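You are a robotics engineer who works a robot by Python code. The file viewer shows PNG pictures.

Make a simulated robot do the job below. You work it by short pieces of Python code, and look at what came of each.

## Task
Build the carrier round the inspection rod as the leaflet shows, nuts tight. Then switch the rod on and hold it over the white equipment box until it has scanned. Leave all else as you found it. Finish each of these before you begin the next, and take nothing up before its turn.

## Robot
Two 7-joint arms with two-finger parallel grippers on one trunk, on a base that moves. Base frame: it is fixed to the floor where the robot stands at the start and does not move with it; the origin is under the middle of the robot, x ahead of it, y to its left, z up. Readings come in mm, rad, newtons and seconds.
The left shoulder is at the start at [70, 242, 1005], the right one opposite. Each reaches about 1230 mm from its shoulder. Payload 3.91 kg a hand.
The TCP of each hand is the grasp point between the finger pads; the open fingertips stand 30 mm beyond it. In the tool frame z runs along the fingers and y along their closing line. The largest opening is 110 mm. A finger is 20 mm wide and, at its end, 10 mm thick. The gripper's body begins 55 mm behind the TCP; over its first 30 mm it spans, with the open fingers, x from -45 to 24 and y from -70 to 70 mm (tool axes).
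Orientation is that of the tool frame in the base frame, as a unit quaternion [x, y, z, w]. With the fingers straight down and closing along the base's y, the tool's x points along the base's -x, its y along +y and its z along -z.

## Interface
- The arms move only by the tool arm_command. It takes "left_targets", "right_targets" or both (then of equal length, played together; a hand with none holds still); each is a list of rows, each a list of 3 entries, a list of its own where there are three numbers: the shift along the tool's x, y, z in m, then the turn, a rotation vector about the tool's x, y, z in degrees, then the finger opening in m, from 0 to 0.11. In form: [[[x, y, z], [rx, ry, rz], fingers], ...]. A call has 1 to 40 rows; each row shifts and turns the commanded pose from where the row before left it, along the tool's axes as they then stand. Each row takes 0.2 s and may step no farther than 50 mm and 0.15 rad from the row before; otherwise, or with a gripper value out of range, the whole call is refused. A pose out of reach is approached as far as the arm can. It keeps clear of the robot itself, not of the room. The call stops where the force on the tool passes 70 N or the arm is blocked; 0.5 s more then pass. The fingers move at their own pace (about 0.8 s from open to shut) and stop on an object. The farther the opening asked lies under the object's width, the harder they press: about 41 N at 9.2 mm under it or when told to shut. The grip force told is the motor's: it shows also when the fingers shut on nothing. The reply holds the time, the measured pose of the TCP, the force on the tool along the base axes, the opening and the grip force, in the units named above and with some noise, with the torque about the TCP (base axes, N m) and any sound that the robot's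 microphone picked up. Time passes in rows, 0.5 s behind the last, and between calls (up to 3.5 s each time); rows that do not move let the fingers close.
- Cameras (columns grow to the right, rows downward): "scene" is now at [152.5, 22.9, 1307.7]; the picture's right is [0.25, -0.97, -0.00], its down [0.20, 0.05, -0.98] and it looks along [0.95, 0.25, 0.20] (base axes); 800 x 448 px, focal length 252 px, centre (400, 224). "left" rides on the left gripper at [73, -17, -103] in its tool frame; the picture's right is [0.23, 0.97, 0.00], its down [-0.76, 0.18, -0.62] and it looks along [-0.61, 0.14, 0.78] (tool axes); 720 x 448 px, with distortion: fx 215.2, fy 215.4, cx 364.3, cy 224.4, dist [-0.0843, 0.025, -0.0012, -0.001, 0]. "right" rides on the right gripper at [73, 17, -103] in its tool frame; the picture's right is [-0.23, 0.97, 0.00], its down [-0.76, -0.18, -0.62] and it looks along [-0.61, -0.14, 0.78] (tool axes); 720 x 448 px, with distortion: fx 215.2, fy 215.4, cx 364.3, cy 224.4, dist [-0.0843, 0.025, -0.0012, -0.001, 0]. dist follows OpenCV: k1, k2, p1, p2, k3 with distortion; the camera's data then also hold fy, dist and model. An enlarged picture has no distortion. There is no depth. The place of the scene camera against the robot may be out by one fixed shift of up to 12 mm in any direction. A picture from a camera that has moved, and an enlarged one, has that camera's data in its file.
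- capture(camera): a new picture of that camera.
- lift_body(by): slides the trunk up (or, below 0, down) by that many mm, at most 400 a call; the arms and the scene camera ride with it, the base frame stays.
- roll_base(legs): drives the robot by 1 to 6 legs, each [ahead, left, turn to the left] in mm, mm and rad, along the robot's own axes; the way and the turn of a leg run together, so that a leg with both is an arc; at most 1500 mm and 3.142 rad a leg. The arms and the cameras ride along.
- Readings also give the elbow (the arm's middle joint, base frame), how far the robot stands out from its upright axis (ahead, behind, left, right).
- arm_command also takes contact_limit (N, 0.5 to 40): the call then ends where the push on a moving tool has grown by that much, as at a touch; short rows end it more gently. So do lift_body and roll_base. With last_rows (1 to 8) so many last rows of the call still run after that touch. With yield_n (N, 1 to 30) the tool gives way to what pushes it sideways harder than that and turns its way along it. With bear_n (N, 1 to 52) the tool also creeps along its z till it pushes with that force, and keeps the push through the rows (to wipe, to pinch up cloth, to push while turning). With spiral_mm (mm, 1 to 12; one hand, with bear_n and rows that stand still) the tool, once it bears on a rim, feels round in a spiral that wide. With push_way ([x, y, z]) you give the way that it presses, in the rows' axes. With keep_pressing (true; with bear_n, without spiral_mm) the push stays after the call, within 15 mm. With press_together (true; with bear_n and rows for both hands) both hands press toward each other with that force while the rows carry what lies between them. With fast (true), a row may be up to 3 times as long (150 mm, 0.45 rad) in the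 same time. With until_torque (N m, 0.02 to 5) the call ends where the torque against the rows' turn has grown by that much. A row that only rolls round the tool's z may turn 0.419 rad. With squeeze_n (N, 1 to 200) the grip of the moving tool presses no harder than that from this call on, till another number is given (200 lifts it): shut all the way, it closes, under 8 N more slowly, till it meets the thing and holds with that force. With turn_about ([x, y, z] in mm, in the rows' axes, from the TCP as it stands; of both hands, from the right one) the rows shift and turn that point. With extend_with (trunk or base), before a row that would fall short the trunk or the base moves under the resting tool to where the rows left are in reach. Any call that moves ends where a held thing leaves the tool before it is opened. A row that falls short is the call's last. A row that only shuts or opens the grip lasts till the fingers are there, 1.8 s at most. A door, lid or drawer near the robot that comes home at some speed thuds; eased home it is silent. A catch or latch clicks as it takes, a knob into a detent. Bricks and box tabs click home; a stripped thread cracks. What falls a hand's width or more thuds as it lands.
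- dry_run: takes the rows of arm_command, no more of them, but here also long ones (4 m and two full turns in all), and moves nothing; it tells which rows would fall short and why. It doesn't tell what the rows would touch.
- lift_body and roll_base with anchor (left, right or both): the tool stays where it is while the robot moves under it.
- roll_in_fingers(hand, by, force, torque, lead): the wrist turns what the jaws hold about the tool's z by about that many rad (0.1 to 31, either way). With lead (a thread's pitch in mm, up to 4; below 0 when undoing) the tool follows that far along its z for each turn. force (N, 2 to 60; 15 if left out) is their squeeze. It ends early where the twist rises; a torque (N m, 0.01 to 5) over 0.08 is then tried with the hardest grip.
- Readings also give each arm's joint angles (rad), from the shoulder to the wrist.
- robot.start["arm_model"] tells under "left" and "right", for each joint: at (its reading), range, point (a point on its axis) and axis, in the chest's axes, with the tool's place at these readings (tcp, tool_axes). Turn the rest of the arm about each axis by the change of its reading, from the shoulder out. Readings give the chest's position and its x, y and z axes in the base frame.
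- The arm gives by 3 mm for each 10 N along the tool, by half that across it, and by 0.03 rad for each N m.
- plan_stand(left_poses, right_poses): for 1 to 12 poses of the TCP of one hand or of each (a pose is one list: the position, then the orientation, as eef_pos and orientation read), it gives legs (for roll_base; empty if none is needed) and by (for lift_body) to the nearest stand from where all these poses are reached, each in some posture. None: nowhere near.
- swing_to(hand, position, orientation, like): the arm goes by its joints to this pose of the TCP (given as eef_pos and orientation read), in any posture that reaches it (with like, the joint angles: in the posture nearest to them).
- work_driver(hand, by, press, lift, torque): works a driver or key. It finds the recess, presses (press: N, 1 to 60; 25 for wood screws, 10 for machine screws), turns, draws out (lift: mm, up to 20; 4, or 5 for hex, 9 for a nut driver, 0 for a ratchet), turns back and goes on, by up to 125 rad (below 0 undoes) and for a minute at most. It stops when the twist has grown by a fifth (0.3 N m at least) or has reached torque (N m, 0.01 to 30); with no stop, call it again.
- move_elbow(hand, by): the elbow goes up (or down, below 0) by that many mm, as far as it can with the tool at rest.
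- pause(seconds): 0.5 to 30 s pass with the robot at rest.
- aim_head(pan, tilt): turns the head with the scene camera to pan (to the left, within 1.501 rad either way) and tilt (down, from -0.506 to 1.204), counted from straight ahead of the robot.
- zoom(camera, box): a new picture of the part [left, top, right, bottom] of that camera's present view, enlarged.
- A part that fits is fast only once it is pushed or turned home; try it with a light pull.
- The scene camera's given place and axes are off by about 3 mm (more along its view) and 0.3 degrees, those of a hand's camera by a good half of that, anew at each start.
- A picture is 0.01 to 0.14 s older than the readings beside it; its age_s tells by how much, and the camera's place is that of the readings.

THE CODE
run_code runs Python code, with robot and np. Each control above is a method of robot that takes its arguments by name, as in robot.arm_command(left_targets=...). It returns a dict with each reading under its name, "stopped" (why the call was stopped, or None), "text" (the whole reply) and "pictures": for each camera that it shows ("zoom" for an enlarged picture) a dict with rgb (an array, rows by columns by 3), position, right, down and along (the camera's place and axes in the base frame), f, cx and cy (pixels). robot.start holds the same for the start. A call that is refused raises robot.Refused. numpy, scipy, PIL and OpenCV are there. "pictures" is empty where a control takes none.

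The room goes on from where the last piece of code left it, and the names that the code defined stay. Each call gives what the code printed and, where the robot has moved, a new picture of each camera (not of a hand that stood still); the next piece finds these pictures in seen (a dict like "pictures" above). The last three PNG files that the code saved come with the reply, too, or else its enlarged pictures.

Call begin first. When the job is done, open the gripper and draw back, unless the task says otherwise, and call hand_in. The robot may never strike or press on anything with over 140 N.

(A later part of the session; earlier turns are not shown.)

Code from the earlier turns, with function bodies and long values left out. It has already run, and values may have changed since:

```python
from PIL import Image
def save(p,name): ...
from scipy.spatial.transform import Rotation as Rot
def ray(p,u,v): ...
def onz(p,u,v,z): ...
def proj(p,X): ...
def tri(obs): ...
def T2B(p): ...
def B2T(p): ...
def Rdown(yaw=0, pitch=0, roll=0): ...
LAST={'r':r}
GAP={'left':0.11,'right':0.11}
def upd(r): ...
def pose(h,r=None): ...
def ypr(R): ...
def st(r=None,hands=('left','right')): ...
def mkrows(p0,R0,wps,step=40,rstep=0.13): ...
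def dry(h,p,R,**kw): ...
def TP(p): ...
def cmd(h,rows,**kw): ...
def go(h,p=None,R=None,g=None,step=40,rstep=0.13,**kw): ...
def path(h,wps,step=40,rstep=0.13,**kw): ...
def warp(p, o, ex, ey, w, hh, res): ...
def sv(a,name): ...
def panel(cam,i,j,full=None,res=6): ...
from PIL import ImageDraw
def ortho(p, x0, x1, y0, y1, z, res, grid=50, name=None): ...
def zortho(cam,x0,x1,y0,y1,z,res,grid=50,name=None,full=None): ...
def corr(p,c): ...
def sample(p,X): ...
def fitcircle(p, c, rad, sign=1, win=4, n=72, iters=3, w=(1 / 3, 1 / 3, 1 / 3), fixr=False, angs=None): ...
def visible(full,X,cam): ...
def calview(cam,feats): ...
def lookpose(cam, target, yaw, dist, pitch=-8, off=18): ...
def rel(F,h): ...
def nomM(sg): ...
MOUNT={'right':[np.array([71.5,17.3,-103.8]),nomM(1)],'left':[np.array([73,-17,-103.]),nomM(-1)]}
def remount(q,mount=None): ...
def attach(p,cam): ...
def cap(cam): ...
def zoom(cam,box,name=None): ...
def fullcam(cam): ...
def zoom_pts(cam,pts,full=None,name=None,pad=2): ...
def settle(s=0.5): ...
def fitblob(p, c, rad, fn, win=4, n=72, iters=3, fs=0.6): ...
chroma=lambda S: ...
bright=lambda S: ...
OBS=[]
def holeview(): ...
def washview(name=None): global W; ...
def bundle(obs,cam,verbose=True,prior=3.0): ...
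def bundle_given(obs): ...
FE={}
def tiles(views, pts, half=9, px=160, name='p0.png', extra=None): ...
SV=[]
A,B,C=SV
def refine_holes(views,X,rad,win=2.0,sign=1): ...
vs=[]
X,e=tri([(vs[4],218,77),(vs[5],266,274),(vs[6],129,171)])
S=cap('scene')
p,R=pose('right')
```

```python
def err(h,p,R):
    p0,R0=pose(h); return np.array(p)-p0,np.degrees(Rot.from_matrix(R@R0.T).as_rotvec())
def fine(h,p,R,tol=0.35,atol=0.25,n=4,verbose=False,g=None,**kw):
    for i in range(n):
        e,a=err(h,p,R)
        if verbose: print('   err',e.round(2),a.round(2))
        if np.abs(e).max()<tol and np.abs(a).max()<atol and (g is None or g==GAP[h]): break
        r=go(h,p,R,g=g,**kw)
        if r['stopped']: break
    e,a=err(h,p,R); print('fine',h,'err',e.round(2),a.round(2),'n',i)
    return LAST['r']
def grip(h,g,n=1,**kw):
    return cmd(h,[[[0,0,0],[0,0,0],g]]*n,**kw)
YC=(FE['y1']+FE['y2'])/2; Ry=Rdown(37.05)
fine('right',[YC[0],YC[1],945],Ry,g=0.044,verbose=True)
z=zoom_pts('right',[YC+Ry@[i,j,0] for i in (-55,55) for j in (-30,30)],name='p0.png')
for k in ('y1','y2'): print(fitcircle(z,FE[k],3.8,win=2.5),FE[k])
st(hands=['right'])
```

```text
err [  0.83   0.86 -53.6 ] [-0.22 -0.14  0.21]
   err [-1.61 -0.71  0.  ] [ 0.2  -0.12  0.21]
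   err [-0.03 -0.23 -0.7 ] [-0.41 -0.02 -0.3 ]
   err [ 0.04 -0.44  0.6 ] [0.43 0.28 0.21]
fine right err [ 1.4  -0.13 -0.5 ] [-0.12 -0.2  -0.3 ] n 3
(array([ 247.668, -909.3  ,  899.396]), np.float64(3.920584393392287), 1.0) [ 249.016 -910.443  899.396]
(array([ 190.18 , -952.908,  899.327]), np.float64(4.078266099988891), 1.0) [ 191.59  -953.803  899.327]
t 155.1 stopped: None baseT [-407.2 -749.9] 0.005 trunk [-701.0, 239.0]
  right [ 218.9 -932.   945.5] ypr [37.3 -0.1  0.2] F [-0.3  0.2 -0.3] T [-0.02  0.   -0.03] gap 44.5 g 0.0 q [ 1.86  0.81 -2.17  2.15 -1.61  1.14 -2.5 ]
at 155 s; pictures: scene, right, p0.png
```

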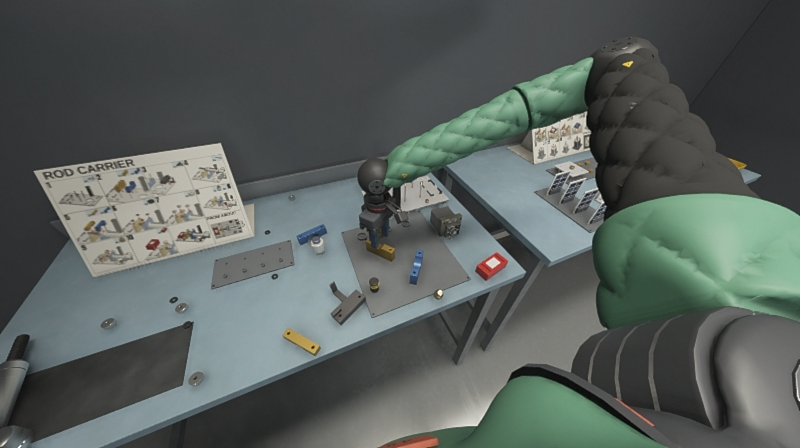

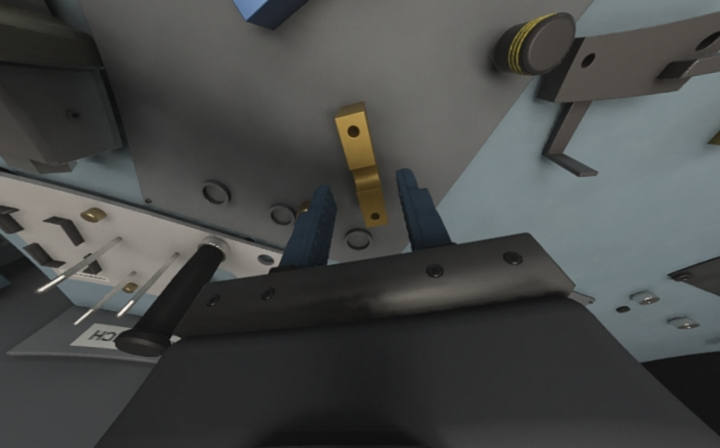

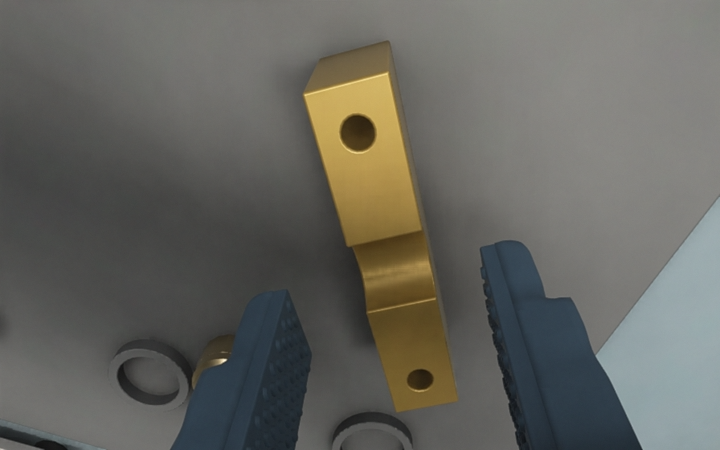

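```python
def rel_move(h,d,rv=(0,0,0),n=1,R=None,g=None,**kw):
    # d in the table frame (mm), rv in the table frame (deg); open loop from the commanded pose
    R=pose(h)[1] if R is None else R
    p0=np.zeros(3); R1=Rot.from_rotvec(np.radians(rv)).as_matrix()@R
    rows=mkrows(p0,R,[(np.array(d,float),R1,GAP[h] if g is None else g)],step=max(1e-3,np.linalg.norm(d)/n) if n>1 else 40)
    return cmd(h,rows,**kw)
p00,R00=pose('right'); cum=np.zeros(3)
def vis():
    z=zoom_pts('right',[YC+Ry@[i,j,0] for i in (-55,55) for j in (-30,30)])
    z=dict(z); z['tool']=(p00+cum,R00); z=remount(z)
    c=[fitcircle(z,FE[k]+[-1.3,1,0],3.9,win=2.5)[0] for k in ('y1','y2')]
    return np.r_[c[0][:2],c[1][:2]]
v0=vis()
for d in [(0,0,0),(0.5,0,0),(0.5,0,0),(0,0.5,0),(0,-1,0),(-1,0.5,0),(0,0,10),(0,0,-10),(3,0,0),(-3,0,0)]:
    rel_move('right',d,R=R00); cum+=d
    p,R=pose('right'); v=vis()-v0
    print(d,'reading-cmd',(p-p00-cum).round(2),np.degrees(Rot.from_matrix(R@R00.T).as_rotvec()).round(2),'visual-cmd',(-v).round(2),np.array(LAST['r']['right_joint angles']))
```

```text
(0, 0, 0) reading-cmd [ 0.04  0.3  -0.1 ] [0. 0. 0.] visual-cmd [-0.02  0.27  0.09  0.12] [ 1.864  0.808 -2.169  2.149 -1.611  1.136 -2.501]
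(0.5, 0, 0) reading-cmd [-0.44  0.4  -0.1 ] [0. 0. 0.] visual-cmd [-0.55  0.39 -0.43  0.24] [ 1.864  0.808 -2.169  2.149 -1.611  1.136 -2.501]
(0.5, 0, 0) reading-cmd [0.16 0.34 0.6 ] [0. 0. 0.] visual-cmd [ 0.17  0.55 -0.04  0.14] [ 1.864  0.808 -2.168  2.147 -1.609  1.138 -2.501]
(0, 0.5, 0) reading-cmd [-0.73  0.67 -0.8 ] [0. 0. 0.] visual-cmd [-0.29  0.56 -0.42  0.2 ] [ 1.864  0.806 -2.168  2.149 -1.609  1.136 -2.501]
(0, -1, 0) reading-cmd [ 0.48 -0.42 -0.4 ] [0. 0. 0.] visual-cmd [-0.31  0.88 -0.37  0.58] [ 1.864  0.808 -2.168  2.149 -1.609  1.138 -2.501]
(-1, 0.5, 0) reading-cmd [-1.51  0.02 -0.4 ] [0. 0. 0.] visual-cmd [-1.26  0.13 -1.21 -0.13] [ 1.864  0.81  -2.168  2.152 -1.613  1.138 -2.499]
(0, 0, 10) reading-cmd [-0.33 -0.86  0.5 ] [0. 0. 0.] visual-cmd [-1.41  0.42 -1.46  0.1 ] [ 1.874  0.815 -2.159  2.157 -1.597  1.148 -2.503]
(0, 0, -10) reading-cmd [ 1.6  -0.84 -0.2 ] [0. 0. 0.] visual-cmd [0.56 0.7  0.48 0.34] [ 1.868  0.806 -2.173  2.149 -1.609  1.133 -2.501]
(3, 0, 0) reading-cmd [ 0.14  0.05 -0.5 ] [0. 0. 0.] visual-cmd [0.46 0.57 0.31 0.23] [ 1.866  0.805 -2.171  2.142 -1.606  1.133 -2.506]
(-3, 0, 0) reading-cmd [-0.63 -1.53 -0.4 ] [0. 0. 0.] visual-cmd [-0.64 -0.16 -0.69 -0.48] [ 1.866  0.808 -2.173  2.15  -1.611  1.134 -2.501]
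at 160 s; pictures: scene, 236_zoom.png, 238_zoom.png, 240_zoom.png
```

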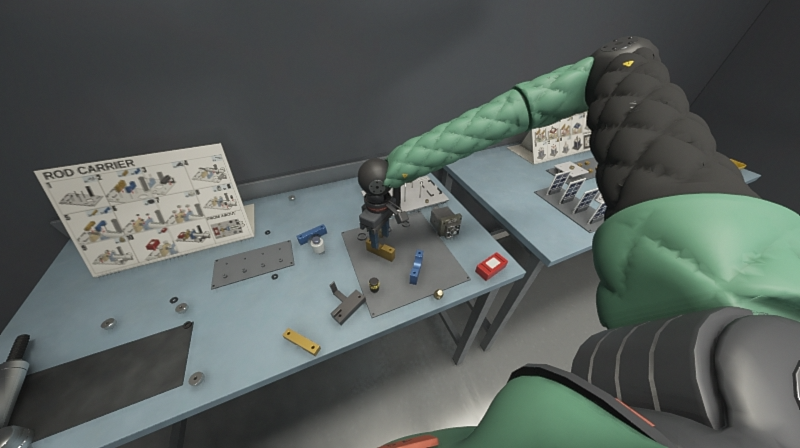

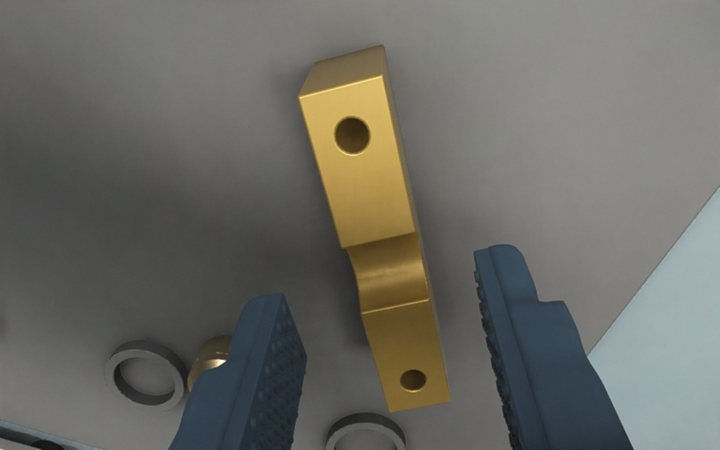

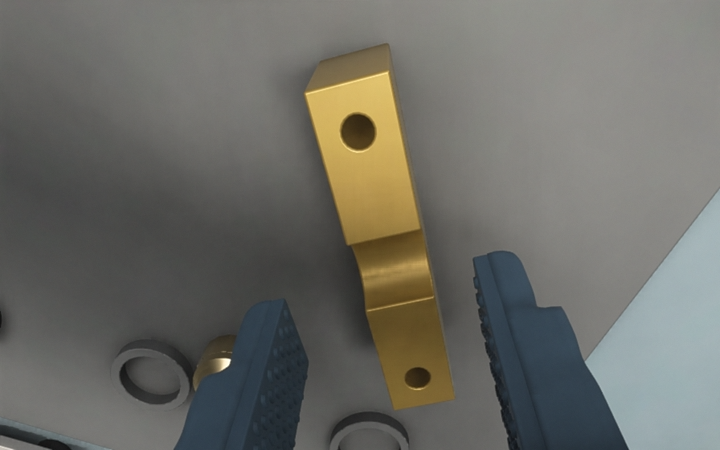

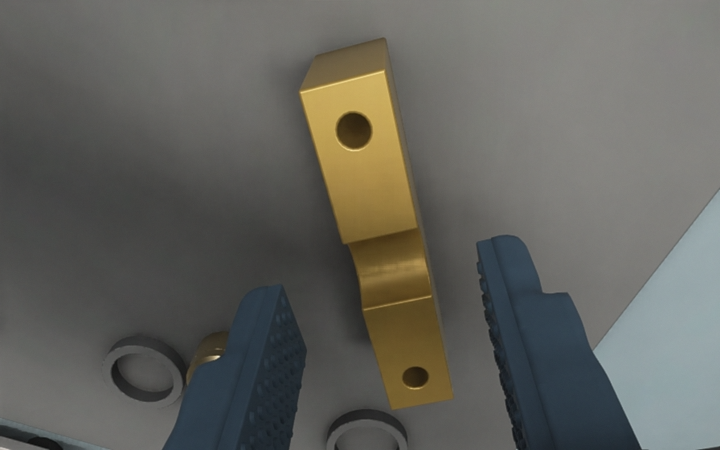

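```python
CMD={h:list(pose(h)) for h in ('left','right')}
CMD['right'][0]=p00+cum
def sync(h=None):
    for k in ([h] if h else ('left','right')): CMD[k]=list(pose(k))
def integ(p,R,rows):
    for d,rv,g in rows:
        p=p+R@np.array(d)*1000; R=R@Rot.from_rotvec(np.radians(rv)).as_matrix()
    return p,R
def cmd(h,rows,blend=0.35,**kw):
    r=None
    for i in range(0,len(rows),40):
        ch=rows[i:i+40]
        r=upd(robot.arm_command(**{h+'_targets':ch},**kw))
        GAP[h]=ch[-1][2]
        p,R=integ(*CMD[h],ch); pm,Rm=pose(h)
        rv=Rot.from_matrix(Rm@R.T).as_rotvec()
        if r['stopped'] or np.linalg.norm(pm-p)>6 or np.linalg.norm(rv)>0.03 or any(k in kw for k in ('bear_n','yield_n','turn_about')):
            if not r['stopped'] and not kw: print('NOTE off by',(pm-p).round(1),np.degrees(rv).round(1))
            CMD[h]=[pm,Rm]
        else:
            CMD[h]=[p+blend*(pm-p),Rot.from_rotvec(blend*rv).as_matrix()@R]
        for line in r['text'].split('\n'):
            if not line.startswith(('time','left_','right_','trunk tr','robot x','stands','chest','head','left joints','right joints')): print('  >',line)
        if r['stopped']: print('STOP:',r['stopped']); break
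    return r
def go(h,p=None,R=None,g=None,step=40,rstep=0.13,**kw):
    p0,R0=CMD[h]
    return cmd(h,mkrows(p0,R0,[(p0 if p is None else p,R0 if R is None else R,GAP[h] if g is None else g)],step,rstep),**kw)
def path(h,wps,step=40,rstep=0.13,**kw):
    p0,R0=CMD[h]
    wps=[(w[0],w[1],w[2] if len(w)>2 else GAP[h]) for w in wps]
    return cmd(h,mkrows(p0,R0,wps,step,rstep),**kw)
def by(h,d,rv=(0,0,0),**kw):
    p0,R0=CMD[h]; return go(h,p0+np.array(d,float),Rot.from_rotvec(np.radians(rv)).as_matrix()@R0,**kw)
def grip(h,g,n=1,**kw): return cmd(h,[[[0,0,0],[0,0,0],g]]*n,blend=0,**kw)
def H(h='right'): st(hands=[h])
go('right',[YC[0]-0.7,YC[1]+0.5,893],Ry,step=15,contact_limit=8); H()
grip('right',0.0,squeeze_n=40); H()
by('right',[0,0,60],step=15); H()
def intool(z,X):
    p,R=z['tool']; return (np.array(X)-p)@R
p,R=pose('right')
z=zoom_pts('right',[p+R@[i,j,k] for i in (-55,55) for j in (-30,30) for k in (-8,40)],name='p0.png')
```

```text
t 162.4 stopped: None baseT [-407.2 -749.9] 0.005 trunk [-701.0, 239.0]
  right [ 219.5 -932.2  893.3] ypr [36.8  0.   0.3] F [-0.2  0.8  0.1] T [-0.   -0.01  0.01] gap 44.5 g 0.0 q [ 1.8   0.78 -2.2   2.12 -1.69  1.08 -2.47]
t 163.3 stopped: None baseT [-407.2 -749.9] 0.005 trunk [-701.0, 239.0]
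  right [ 219.2 -932.   893.4] ypr [36.9 -0.  -0.3] F [1.1 0.5 0.2] T [-0.01  0.04 -0.05] gap 19.6 g 40.7 q [ 1.8   0.78 -2.2   2.12 -1.69  1.09 -2.46]
t 164.6 stopped: None baseT [-407.2 -749.9] 0.005 trunk [-701.0, 239.0]
  right [ 217.8 -931.7  952.1] ypr [36.9 -0.  -0.3] F [ 0.6  0.1 -1.6] T [-0.02  0.03 -0.02] gap 19.6 g 40.7 q [ 1.87  0.81 -2.17  2.15 -1.61  1.14 -2.48]
at 165 s; pictures: scene, right, p0.png
```

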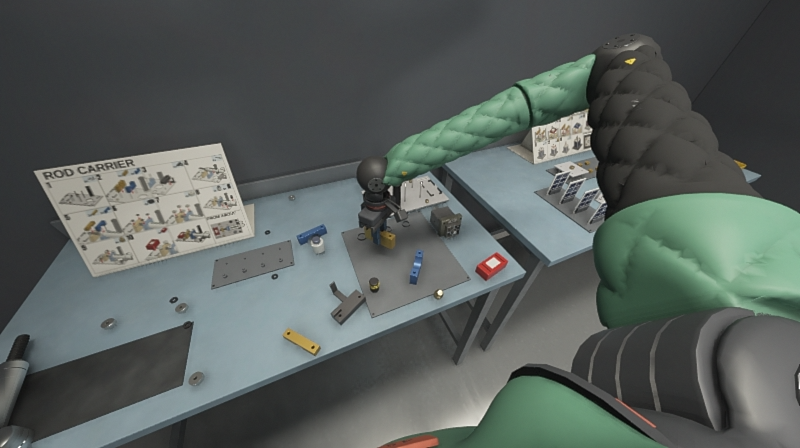

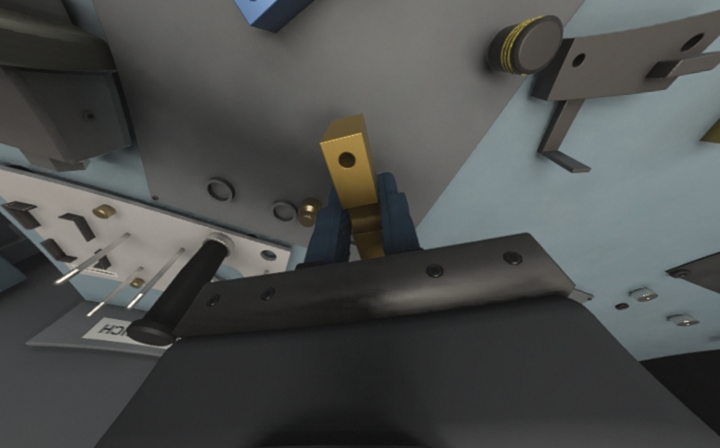

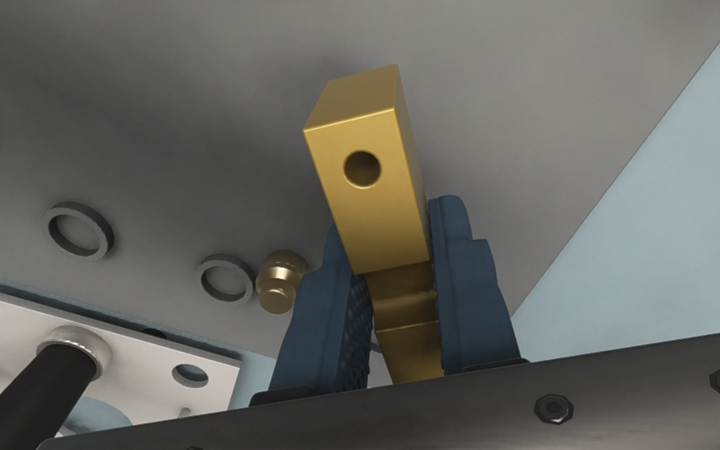

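```python
def toolcam(z):
    q=dict(z); q['tool']=(np.zeros(3),np.eye(3)); return remount(q)
q=toolcam(z)
print(fitcircle(q,[36,0,-6.1],3.9,win=2.5))
for uv,zz in [((303,130),-6.1),((395,107),-6.1),((355,274),-6.1),((430,260),-6.1),((330,82),39.9),((398,64),39.9)]:
    print(onz(q,*uv,zz).round(2))
def ony(p,u,v,val,ax=1):
    o,d=ray(p,u,v); return o+d*(val-o[ax])/d[ax]
for uv,yy in [((303,130),-10),((395,107),10),((330,82),-10),((398,64),10)]: print(ony(q,*uv,yy).round(2))
```

```text
(array([36.758,  0.179, -6.1  ]), np.float64(3.994836309071574), 1.0)
[47.48 -9.34 -6.1 ]
[47.5  10.03 -6.1 ]
[10.87 -9.31 -6.1 ]
[10.65  9.91 -6.1 ]
[46.24 -9.82 39.9 ]
[46.27 10.04 39.9 ]
[ 46.85 -10.    -3.71]
[47.39 10.   -5.69]
[ 46.06 -10.    40.87]
[46.14 10.   40.59]
at 165 s; pictures: none, as the robot has not moved
```

```python
PYAW=0.42
YS=(FE['yn']+FE['yf'])/2; BS=(FE['bn']+FE['bf'])/2
path('right',[([220,-932,1050],Ry),([YS[0],YS[1],1050],Rdown(PYAW))])
H()
def campose(cam,cpos,yaw,pitch):
    R=Rdown(yaw,pitch); return np.array(cpos,float)-R@MOUNT[cam][0],R
pL,RL=campose('left',[462,-800,1015],-90,50)
print(pL)
p0,R0=CMD['left']
rows=mkrows(p0,R0,[([250,-600,1130],Rdown(-45,20),0.11),(pL+[0,0,60],RL,0.11),(pL,RL,0.11)])
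print(robot.dry_run(left_targets=rows)['text'])
```

```text
t 167.6 stopped: None baseT [-407.2 -749.9] 0.005 trunk [-701.0, 239.0]
  right [  462.2 -1171.1  1049.8] ypr [ 0.3 -0.1 -0.1] F [ 0.2 -0.6 -2.2] T [-0.   -0.01 -0.01] gap 19.6 g 41.2 q [ 1.93  0.88 -2.13  1.51 -1.32  1.31 -2.61]
[ 479.    -925.826 1004.714]
left hand would fall short: row 15, 16, 17, 18, 19, 20, 21 (row 15: joint 7 at its end (1 is at the shoulder); short by 16.0 mm and 0.035 rad; another posture of the arm reaches the last pose; with extend_with the robot looks for a place from which the rows are in reach)
at 168 s; pictures: scene, right
```

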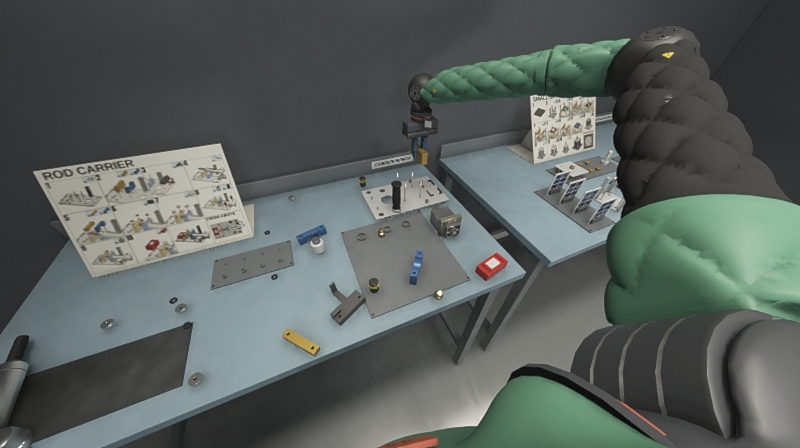

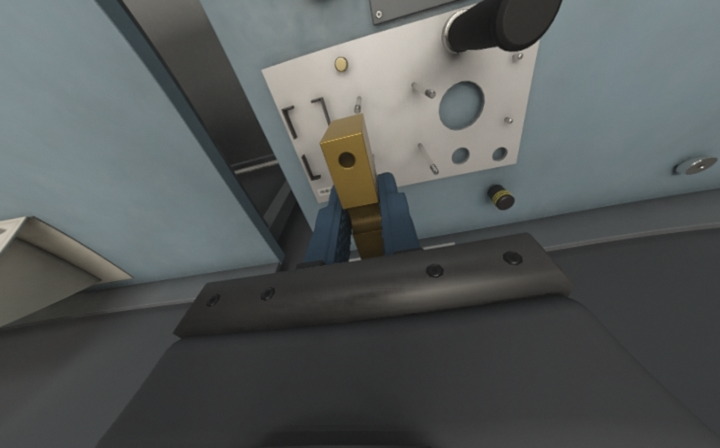

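```python
path('left',[([150,-350,1130],Rdown(90)),([180,-450,1130],Rdown(180)),([200,-550,1130],Rdown(270))]); H('left')
p0,R0=CMD['left']
rows=mkrows(p0,R0,[([330,-720,1100],Rdown(-90,25),0.11),(pL+[0,0,60],RL,0.11),(pL,RL,0.11)])
t=robot.dry_run(left_targets=rows)['text']; print(t)
if 'every row' in t:
    cmd('left',rows)
    go('right',[YS[0]+0.3,YS[1],939.5+40.5+12],Rdown(PYAW)); settle(); st()
    zl=zoom_pts('left',[[x,-1170,zz] for x in (400,525) for zz in (915,1000)],name='p0.png')
    zr=zoom_pts('right',[[x,y,zz] for x in (410,510) for y in (-1095,-1190) for zz in (866,950)],name='p1.png')
```

```text
t 176.6 stopped: None baseT [-407.2 -749.9] 0.005 trunk [-701.0, 239.0]
  left [ 202.3 -550.1 1129.2] ypr [-90.1  -0.    0. ] F [0.4 0.1 1. ] T [-0.01  0.01  0.  ] gap 110.2 g 0.1 q [ 2.08  0.91 -2.01  2.22 -1.35  1.37  2.79]
every row is in reach
t 182.7 stopped: None baseT [-407.2 -749.9] 0.005 trunk [-701.0, 239.0]
  left [ 478.8 -928.2 1004.1] ypr [-90.   50.2  -0.1] F [-0.4  0.9 -0.3] T [0.   0.   0.01] gap 110.2 g 0.1 q [ 1.46  0.32 -1.63  1.36 -1.05  0.74  2.31]
  right [  464.9 -1170.3   992. ] ypr [0.4 0.1 0.1] F [-0.4  0.3 -1.9] T [-0.03 -0.04  0.  ] gap 19.6 g 41.3 q [ 1.86  0.87 -2.14  1.51 -1.36  1.24 -2.59]
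at 183 s; pictures: scene, right, left, p0.png, p1.png
```

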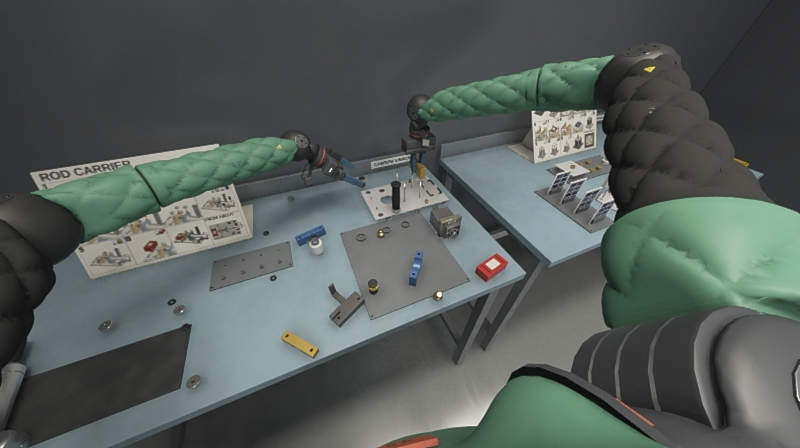

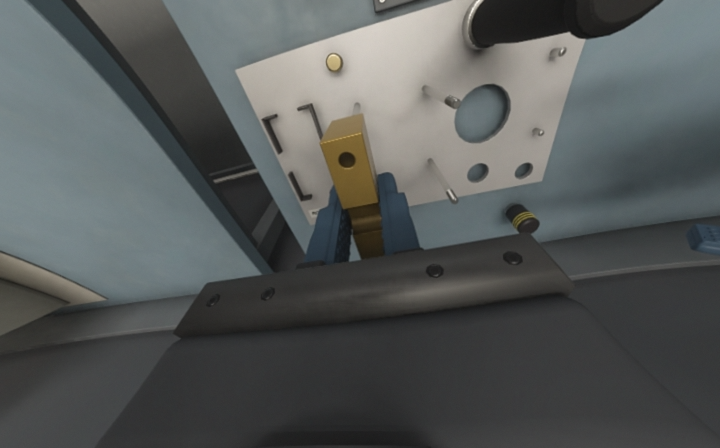

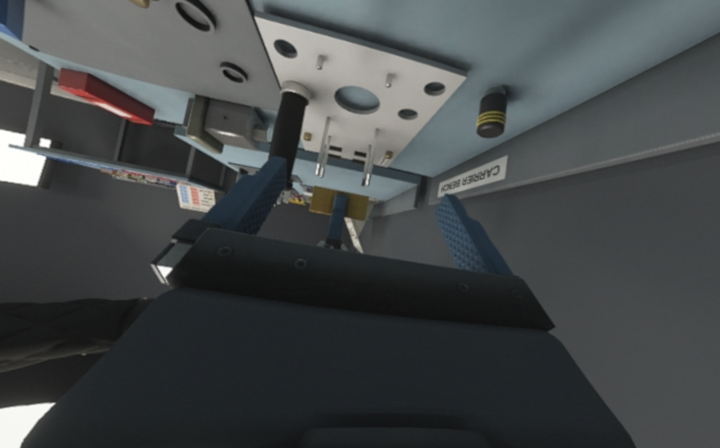

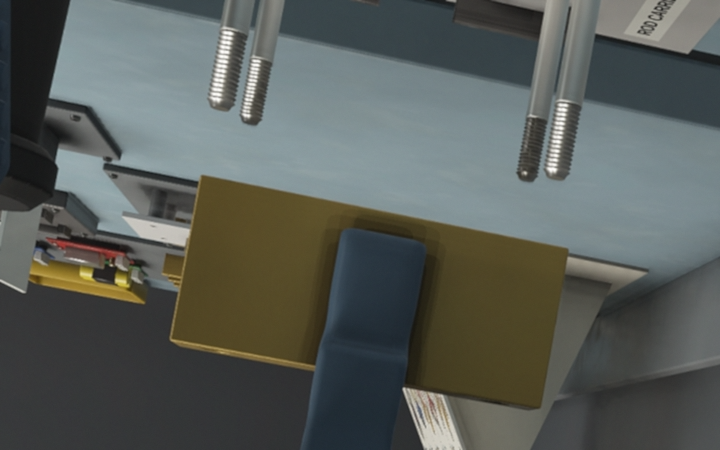

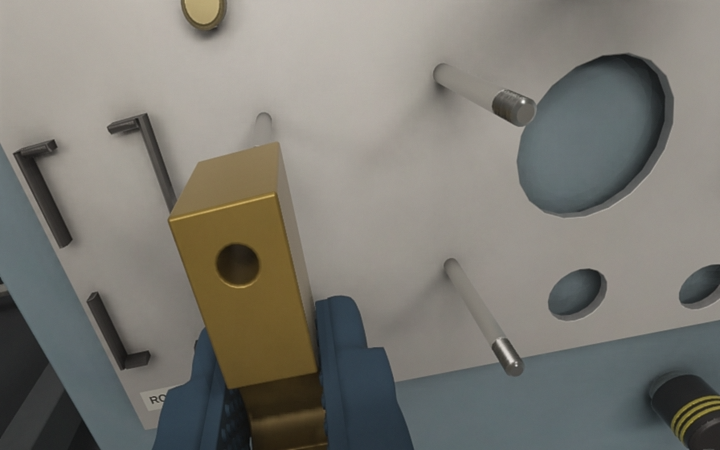

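```python
for k,uv,yy in [('yn',(250,123),-1169.8),('yf',(527,180),-1169.4),('bn',(219,109),-1105.3),('bf',(557,179),-1104.8)]:
    print(k,ony(zl,*uv,yy).round(2),FE[k].round(2))
for uv in [(201,175),(568,248),(170.5,339),(541,404)]: print(ony(zl,*uv,-1160).round(2))
for k,uv in [('bn',(524,113)),('bf',(514,367))]: print(k,onz(zr,*uv,951).round(2),FE[k].round(2))
def side(p,x0,x1,z0,z1,y,res,grid=10,name=None):
    im=warp(p,[x0,y,z1],[1,0,0],[0,0,-1],x1-x0,z1-z0,res)
    I=Image.fromarray(im); d=ImageDraw.Draw(I,'RGBA')
    for x in np.arange(np.ceil(x0/grid)*grid,x1,grid):
        u=(x-x0)*res; d.line([(u,0),(u,I.height)],fill=(255,0,255,60)); d.text((u+2,2),'%g'%x,fill=(255,255,0,255))
    for zz in np.arange(np.ceil(z0/grid)*grid,z1,grid):
        v=(z1-zz)*res; d.line([(0,v),(I.width,v)],fill=(255,0,255,60)); d.text((2,v+1),'%g'%zz,fill=(255,255,0,255))
    if name: I.save(name)
    return np.array(I)
_=side(zl,405,525,915,1005,-1160,6,10,'p0.png')
```

```text
yn [  428.39 -1169.8    936.85] [  426.44 -1169.7    939.41]
yf [  500.23 -1169.4    936.72] [  497.87 -1169.54   938.57]
bn [  427.56 -1105.3    948.84] [  425.86 -1105.28   951.07]
bf [  499.81 -1104.8    948.78] [  497.46 -1104.76   950.34]
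[  420.04 -1160.     953.94]
[  512.62 -1160.     953.59]
[  420.11 -1160.     994.86]
[  512.83 -1160.     993.87]
bn [  425.64 -1104.17   951.  ] [  425.86 -1105.28   951.07]
bf [  496.56 -1103.98   951.  ] [  497.46 -1104.76   950.34]
at 183 s; pictures: p0.png
```

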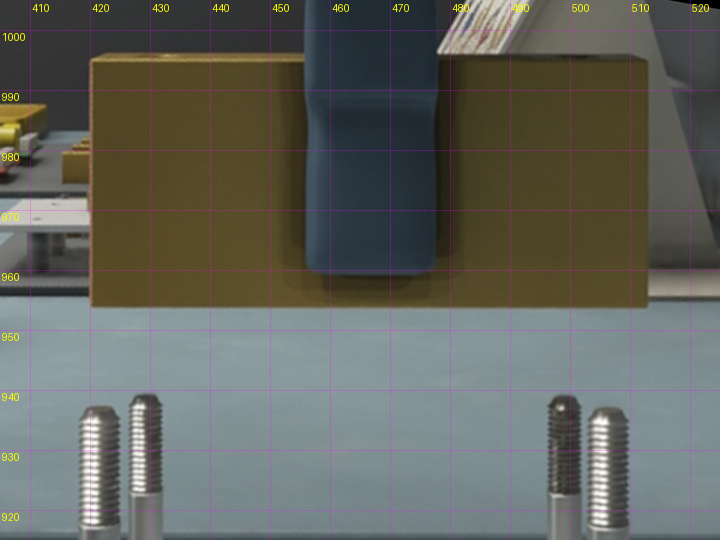

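```python
by('right',[-2.0,1.3,-12],blend=0); settle(); H()
zl=zoom_pts('left',[[x,-1170,zz] for x in (400,525) for zz in (915,1000)])
_=side(zl,405,525,915,965,-1160,8,10,'p0.png')
zr=zoom_pts('right',[[x,y,zz] for x in (410,510) for y in (-1095,-1190) for zz in (866,950)])
tiles([zr],[FE['bn'],FE['bf']],half=8,px=240,name='p1.png')
```

```text
t 184.0 stopped: None baseT [-407.2 -749.9] 0.005 trunk [-701.0, 239.0]
  right [  462.8 -1168.8   980.3] ypr [0.4 0.1 0.1] F [-0.2  1.3 -2.2] T [ 0.    0.   -0.02] gap 19.6 g 40.9 q [ 1.86  0.87 -2.15  1.52 -1.36  1.22 -2.59]
at 184 s; pictures: scene, right, p0.png, p1.png
```

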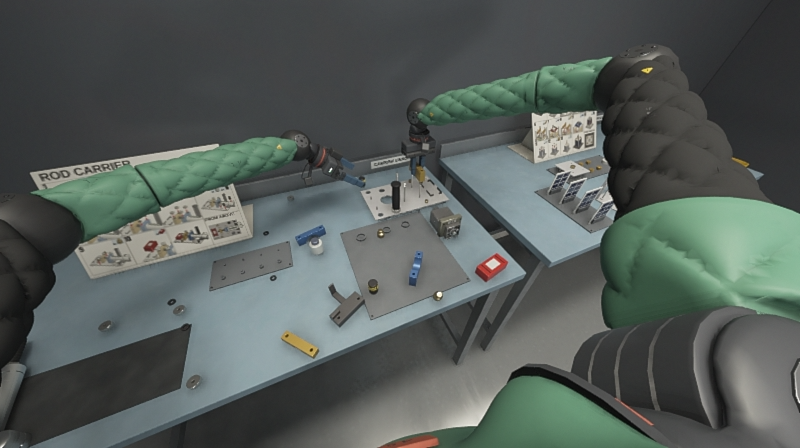

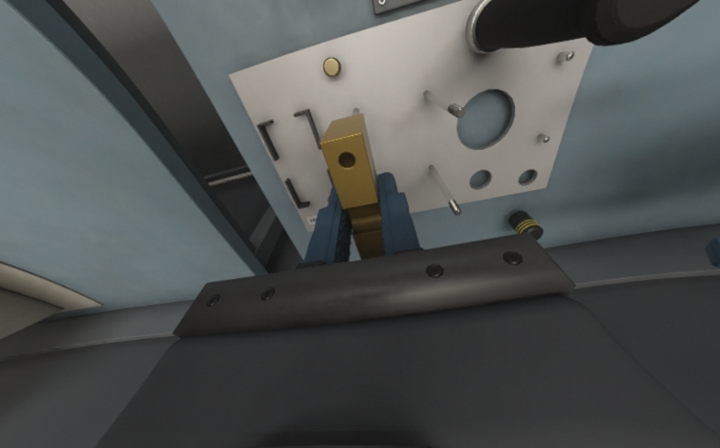

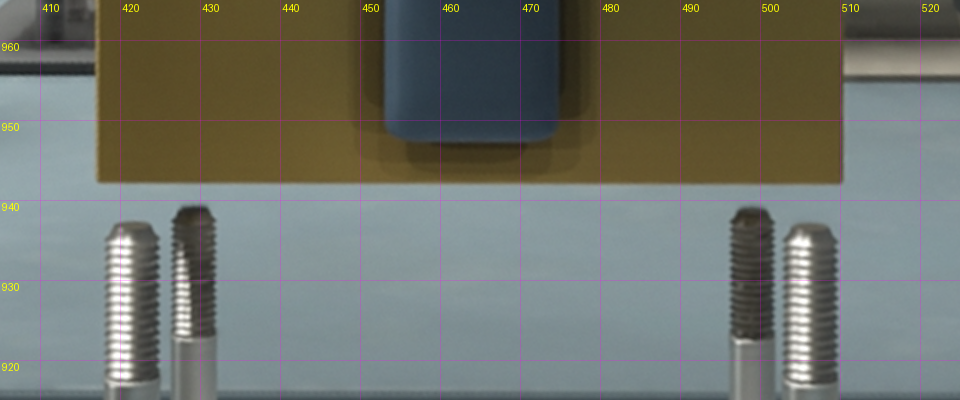

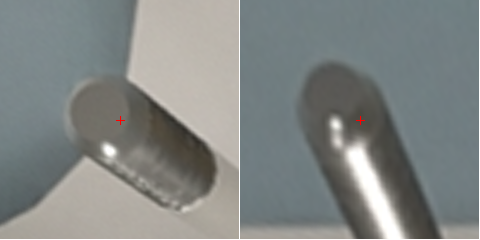

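```python
by('right',[0.3,0.2,-14],step=4,contact_limit=5,blend=0); H()
if not LAST['r']['stopped']:
    by('right',[0,0,-70],step=5,contact_limit=7,blend=0); H()
settle(); H()
zl=zoom_pts('left',[[x,-1170,zz] for x in (400,525) for zz in (855,960)])
_=side(zl,405,525,855,960,-1160,6,10,'p0.png')
```

```text
t 185.8 stopped: None baseT [-407.2 -749.9] 0.005 trunk [-701.0, 239.0]
  right [  462.  -1169.2   964.8] ypr [0.4 0.1 0.1] F [ 2.6  0.9 -2.7] T [ 0.01 -0.08 -0.03] gap 19.6 g 40.9 q [ 1.84  0.87 -2.15  1.51 -1.37  1.2  -2.58]
  > stopped in row 11 (right hand): the force on the tool changed by as much as was asked; the commanded pose now lies on the row's line, as far along as the tool got
STOP: stopped in row 11 (right hand): the force on the tool changed by as much as was asked; the commanded pose now lies on the row's line, as far along as the tool got
t 188.6 stopped: stopped in row 11 (right hand): the force on the tool changed by as much as was asked; the commanded pose now lies on the row's line, as far along as the tool got baseT [-407.2 -749.9] 0.005 trunk [-703.0, 237.0]
  right [  462.7 -1169.7   917.8] ypr [ 0.4 -0.   0. ] F [ 2.9 -2.4 -1.6] T [-0.07 -0.01  0.05] gap 19.6 g 40.8 q [ 1.78  0.86 -2.16  1.49 -1.4   1.15 -2.58]
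t 189.1 stopped: None baseT [-407.2 -749.9] 0.005 trunk [-703.0, 237.0]
  right [  462.7 -1169.6   917.8] ypr [ 0.4 -0.   0. ] F [ 3.5 -1.8 -1.7] T [-0.09 -0.01  0.04] gap 19.6 g 41.0 q [ 1.78  0.86 -2.16  1.49 -1.4   1.15 -2.58]
at 189 s; pictures: scene, right, p0.png
```

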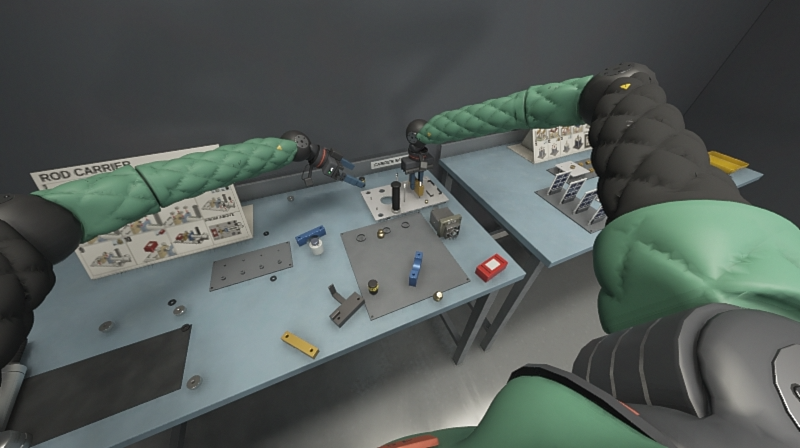

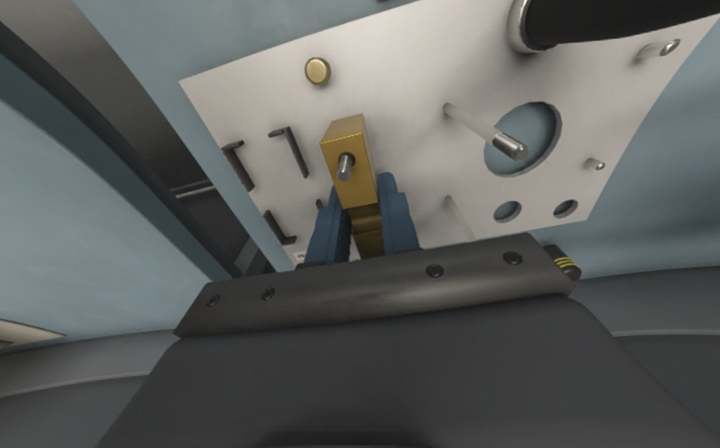

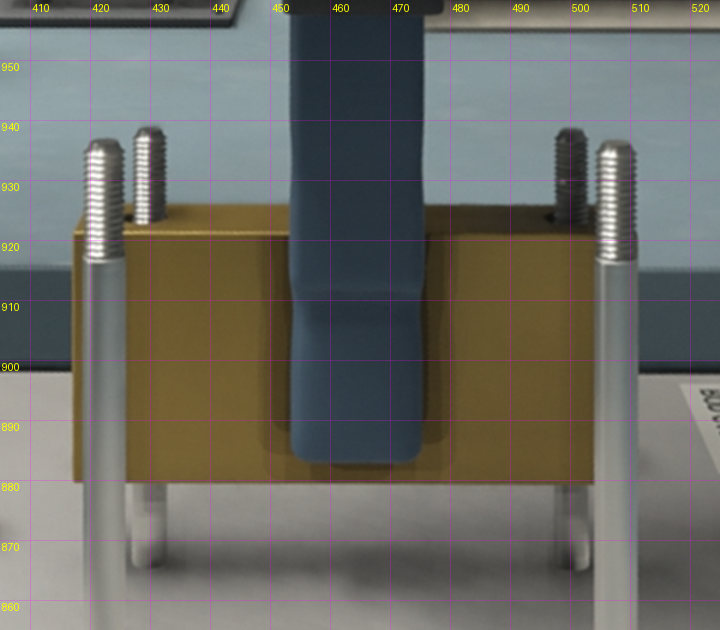

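```python
by('right',[0.5,-0.3,0],blend=0)
by('right',[0,0,-20],step=3,contact_limit=9,blend=0); H()
```

```text
t 191.1 stopped: None baseT [-407.2 -749.9] 0.005 trunk [-703.0, 237.0]
  right [  461.7 -1169.    900.4] ypr [ 0.4 -0.   0. ] F [ 1.  -0.1  4.1] T [-0.03  0.14 -0.01] gap 19.6 g 41.2 q [ 1.75  0.85 -2.16  1.48 -1.4   1.13 -2.58]
at 191 s; pictures: scene, right
```

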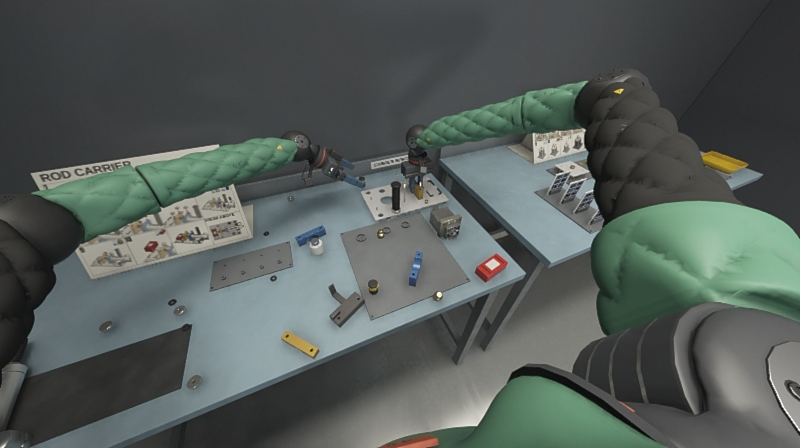

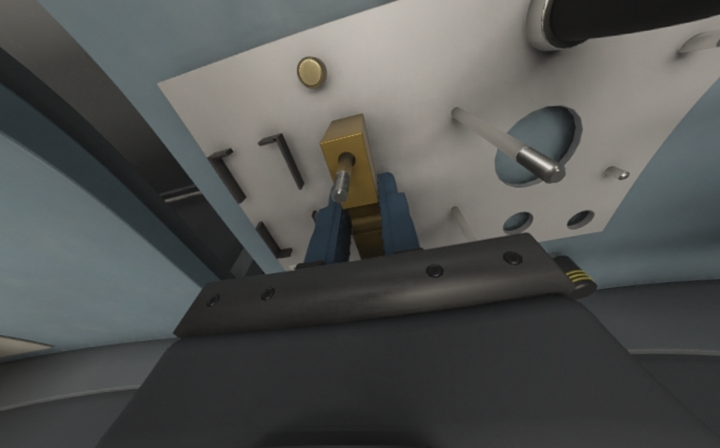

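```python
grip('right',0.036); H()
by('right',[0,0,60],step=20); by('right',[0,0,90])
settle()
zl=zoom_pts('left',[[x,-1170,zz] for x in (400,525) for zz in (855,960)])
_=side(zl,405,525,855,960,-1160,6,10,'p0.png')
BC=(FE['b1']+FE['b2'])/2; Rb=Rdown(142.4-180)
path('right',[([BC[0],BC[1],1050],Rb,0.044),([BC[0],BC[1],945],Rb,0.044)]); settle(); H()
z=zoom_pts('right',[BC+Rb@[i,j,0] for i in (-55,55) for j in (-30,30)],name='p1.png')
cs=[fitcircle(z,FE[k],3.9,win=2.5)[0] for k in ('b1','b2')]
print(cs,[intool(z,c) for c in cs])
```

```text
t 192.7 stopped: None baseT [-407.2 -749.9] 0.005 trunk [-703.0, 237.0]
  right [  461.6 -1169.1   900.3] ypr [0.4 0.  0.2] F [ 0.2  0.2 -0.8] T [-0.03  0.01  0.  ] gap 35.9 g 0.2 q [ 1.75  0.85 -2.15  1.48 -1.4   1.13 -2.58]
t 199.6 stopped: None baseT [-407.2 -749.9] 0.005 trunk [-703.0, 237.0]
  right [  116.7 -1008.8   944.6] ypr [-37.3   0.1   0.1] F [-0.   0.6 -0.2] T [ 0.01 -0.03 -0.02] gap 43.8 g 0.0 q [ 1.83  1.07 -2.15  2.38 -1.76  1.24 -1.18]
[array([  88.468, -984.126,  899.527]), array([  145.053, -1027.593,   899.461])] [array([37.51 ,  2.443, 45.039]), array([-33.842,   2.172,  45.177])]
at 200 s; pictures: scene, right, p0.png, p1.png
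```

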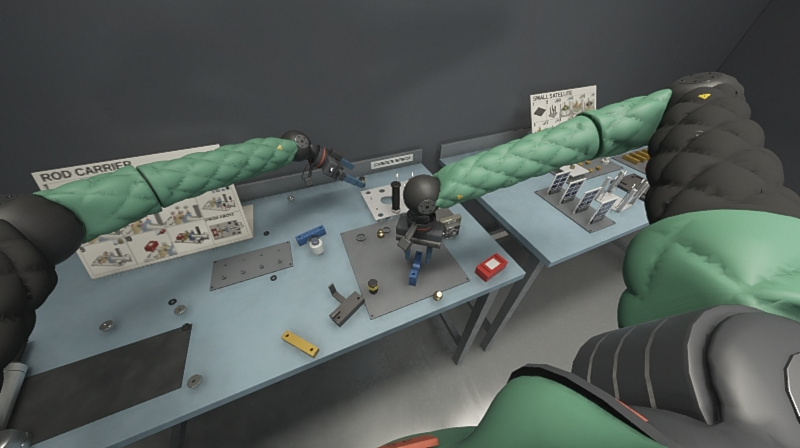

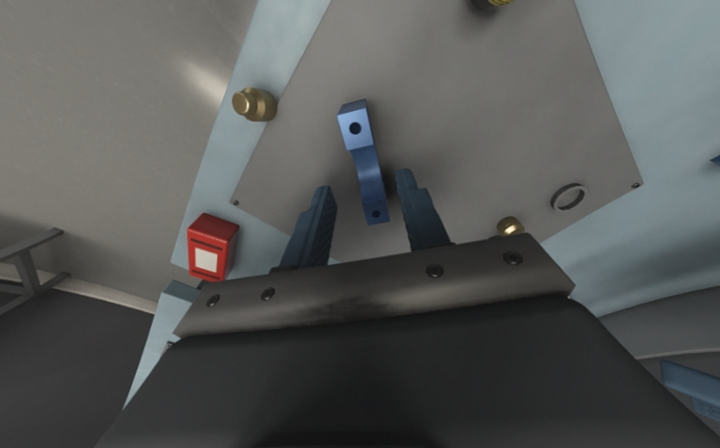

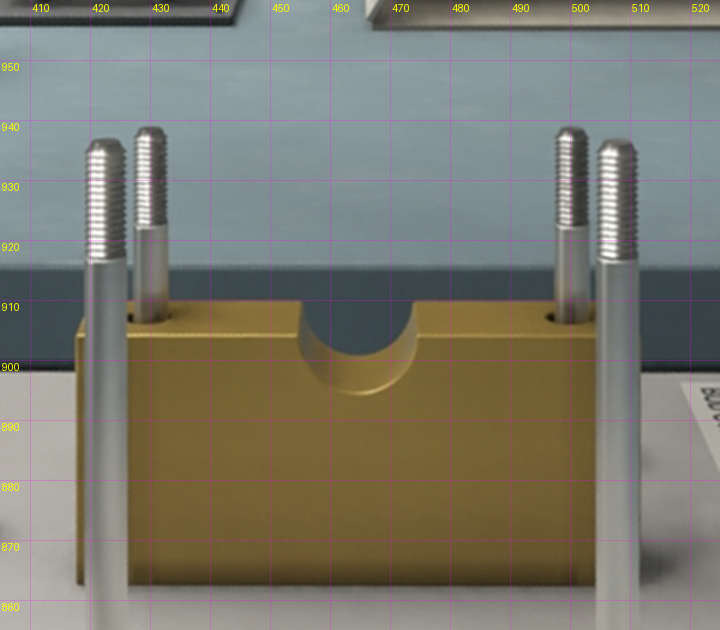

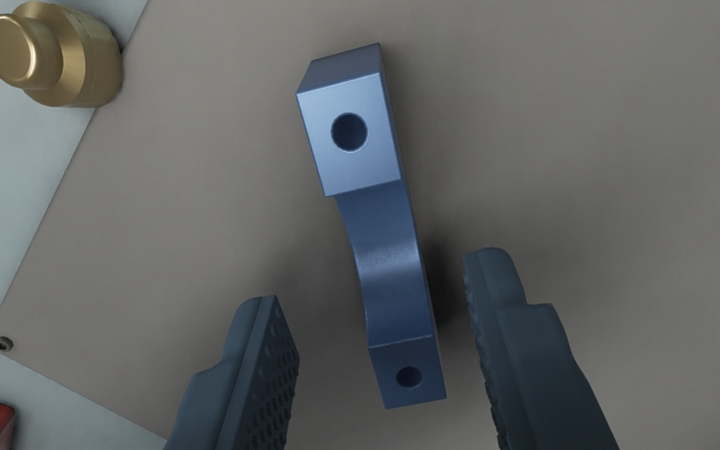

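```python
by('right',Rb@[1.3,2.2,0],blend=0)
by('right',[0,0,-51.5],step=15,contact_limit=8); H()
grip('right',0.0,squeeze_n=40); H()
by('right',[0,0,60],step=15); H()
p,R=pose('right')
z=zoom_pts('right',[p+R@[i,j,k] for i in (-55,55) for j in (-30,30) for k in (-8,40)],name='p0.png')
print(fitcircle(toolcam(z),[36,0,-6.1],3.9,win=2.5))
path('right',[([BC[0],BC[1],1060],Rb),([BS[0],BS[1],1060],Rdown(PYAW))])
go('right',[BS[0]+0.5,BS[1],951+36+6],Rdown(PYAW),step=20); settle(); H()
zl=zoom_pts('left',[[x,-1105,zz] for x in (400,525) for zz in (915,1000)])
_=side(zl,405,525,925,975,-1095,8,10,'p1.png')
zr=zoom_pts('right',[[x,y,zz] for x in (410,510) for y in (-1095,-1190) for zz in (866,950)])
tiles([zr],[FE['yn'],FE['yf']],half=8,px=240,name='p2.png')
```

```text
t 203.2 stopped: None baseT [-407.2 -749.9] 0.005 trunk [-703.0, 237.0]
  right [  118.8 -1004.8   892.3] ypr [-37.3   0.1   0.2] F [ 0.2 -0.1 -0.2] T [-0.01  0.01 -0.01] gap 43.8 g 0.0 q [ 1.74  1.04 -2.17  2.35 -1.86  1.19 -1.15]
t 203.7 stopped: None baseT [-407.2 -749.9] 0.005 trunk [-703.0, 237.0]
  right [  118.4 -1004.3   892.8] ypr [-37.3  -0.    0.2] F [-0.6  0.1 -0.6] T [-0.03 -0.05  0.01] gap 19.5 g 41.0 q [ 1.73  1.04 -2.17  2.35 -1.85  1.19 -1.15]
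t 205.0 stopped: None baseT [-407.2 -749.9] 0.005 trunk [-703.0, 237.0]
  right [  117.3 -1005.3   953.9] ypr [-37.3  -0.    0.2] F [-1.2 -0.7 -1.8] T [ 0.01 -0.03  0.03] gap 19.5 g 41.0 q [ 1.8   1.07 -2.11  2.38 -1.76  1.25 -1.17]
(array([36.307,  0.451, -6.1  ]), np.float64(4.03907831061888), 1.0)
t 210.7 stopped: None baseT [-407.2 -749.9] 0.005 trunk [-702.0, 238.0]
  right [  461.5 -1106.4   992.7] ypr [0.1 0.1 0.1] F [ 0.3 -0.8 -2.1] T [ 0.02 -0.04  0.02] gap 19.5 g 40.7 q [ 1.77  0.85 -1.98  1.56 -1.44  1.3  -2.47]
at 211 s; pictures: scene, right, p0.png, p1.png, p2.png
```

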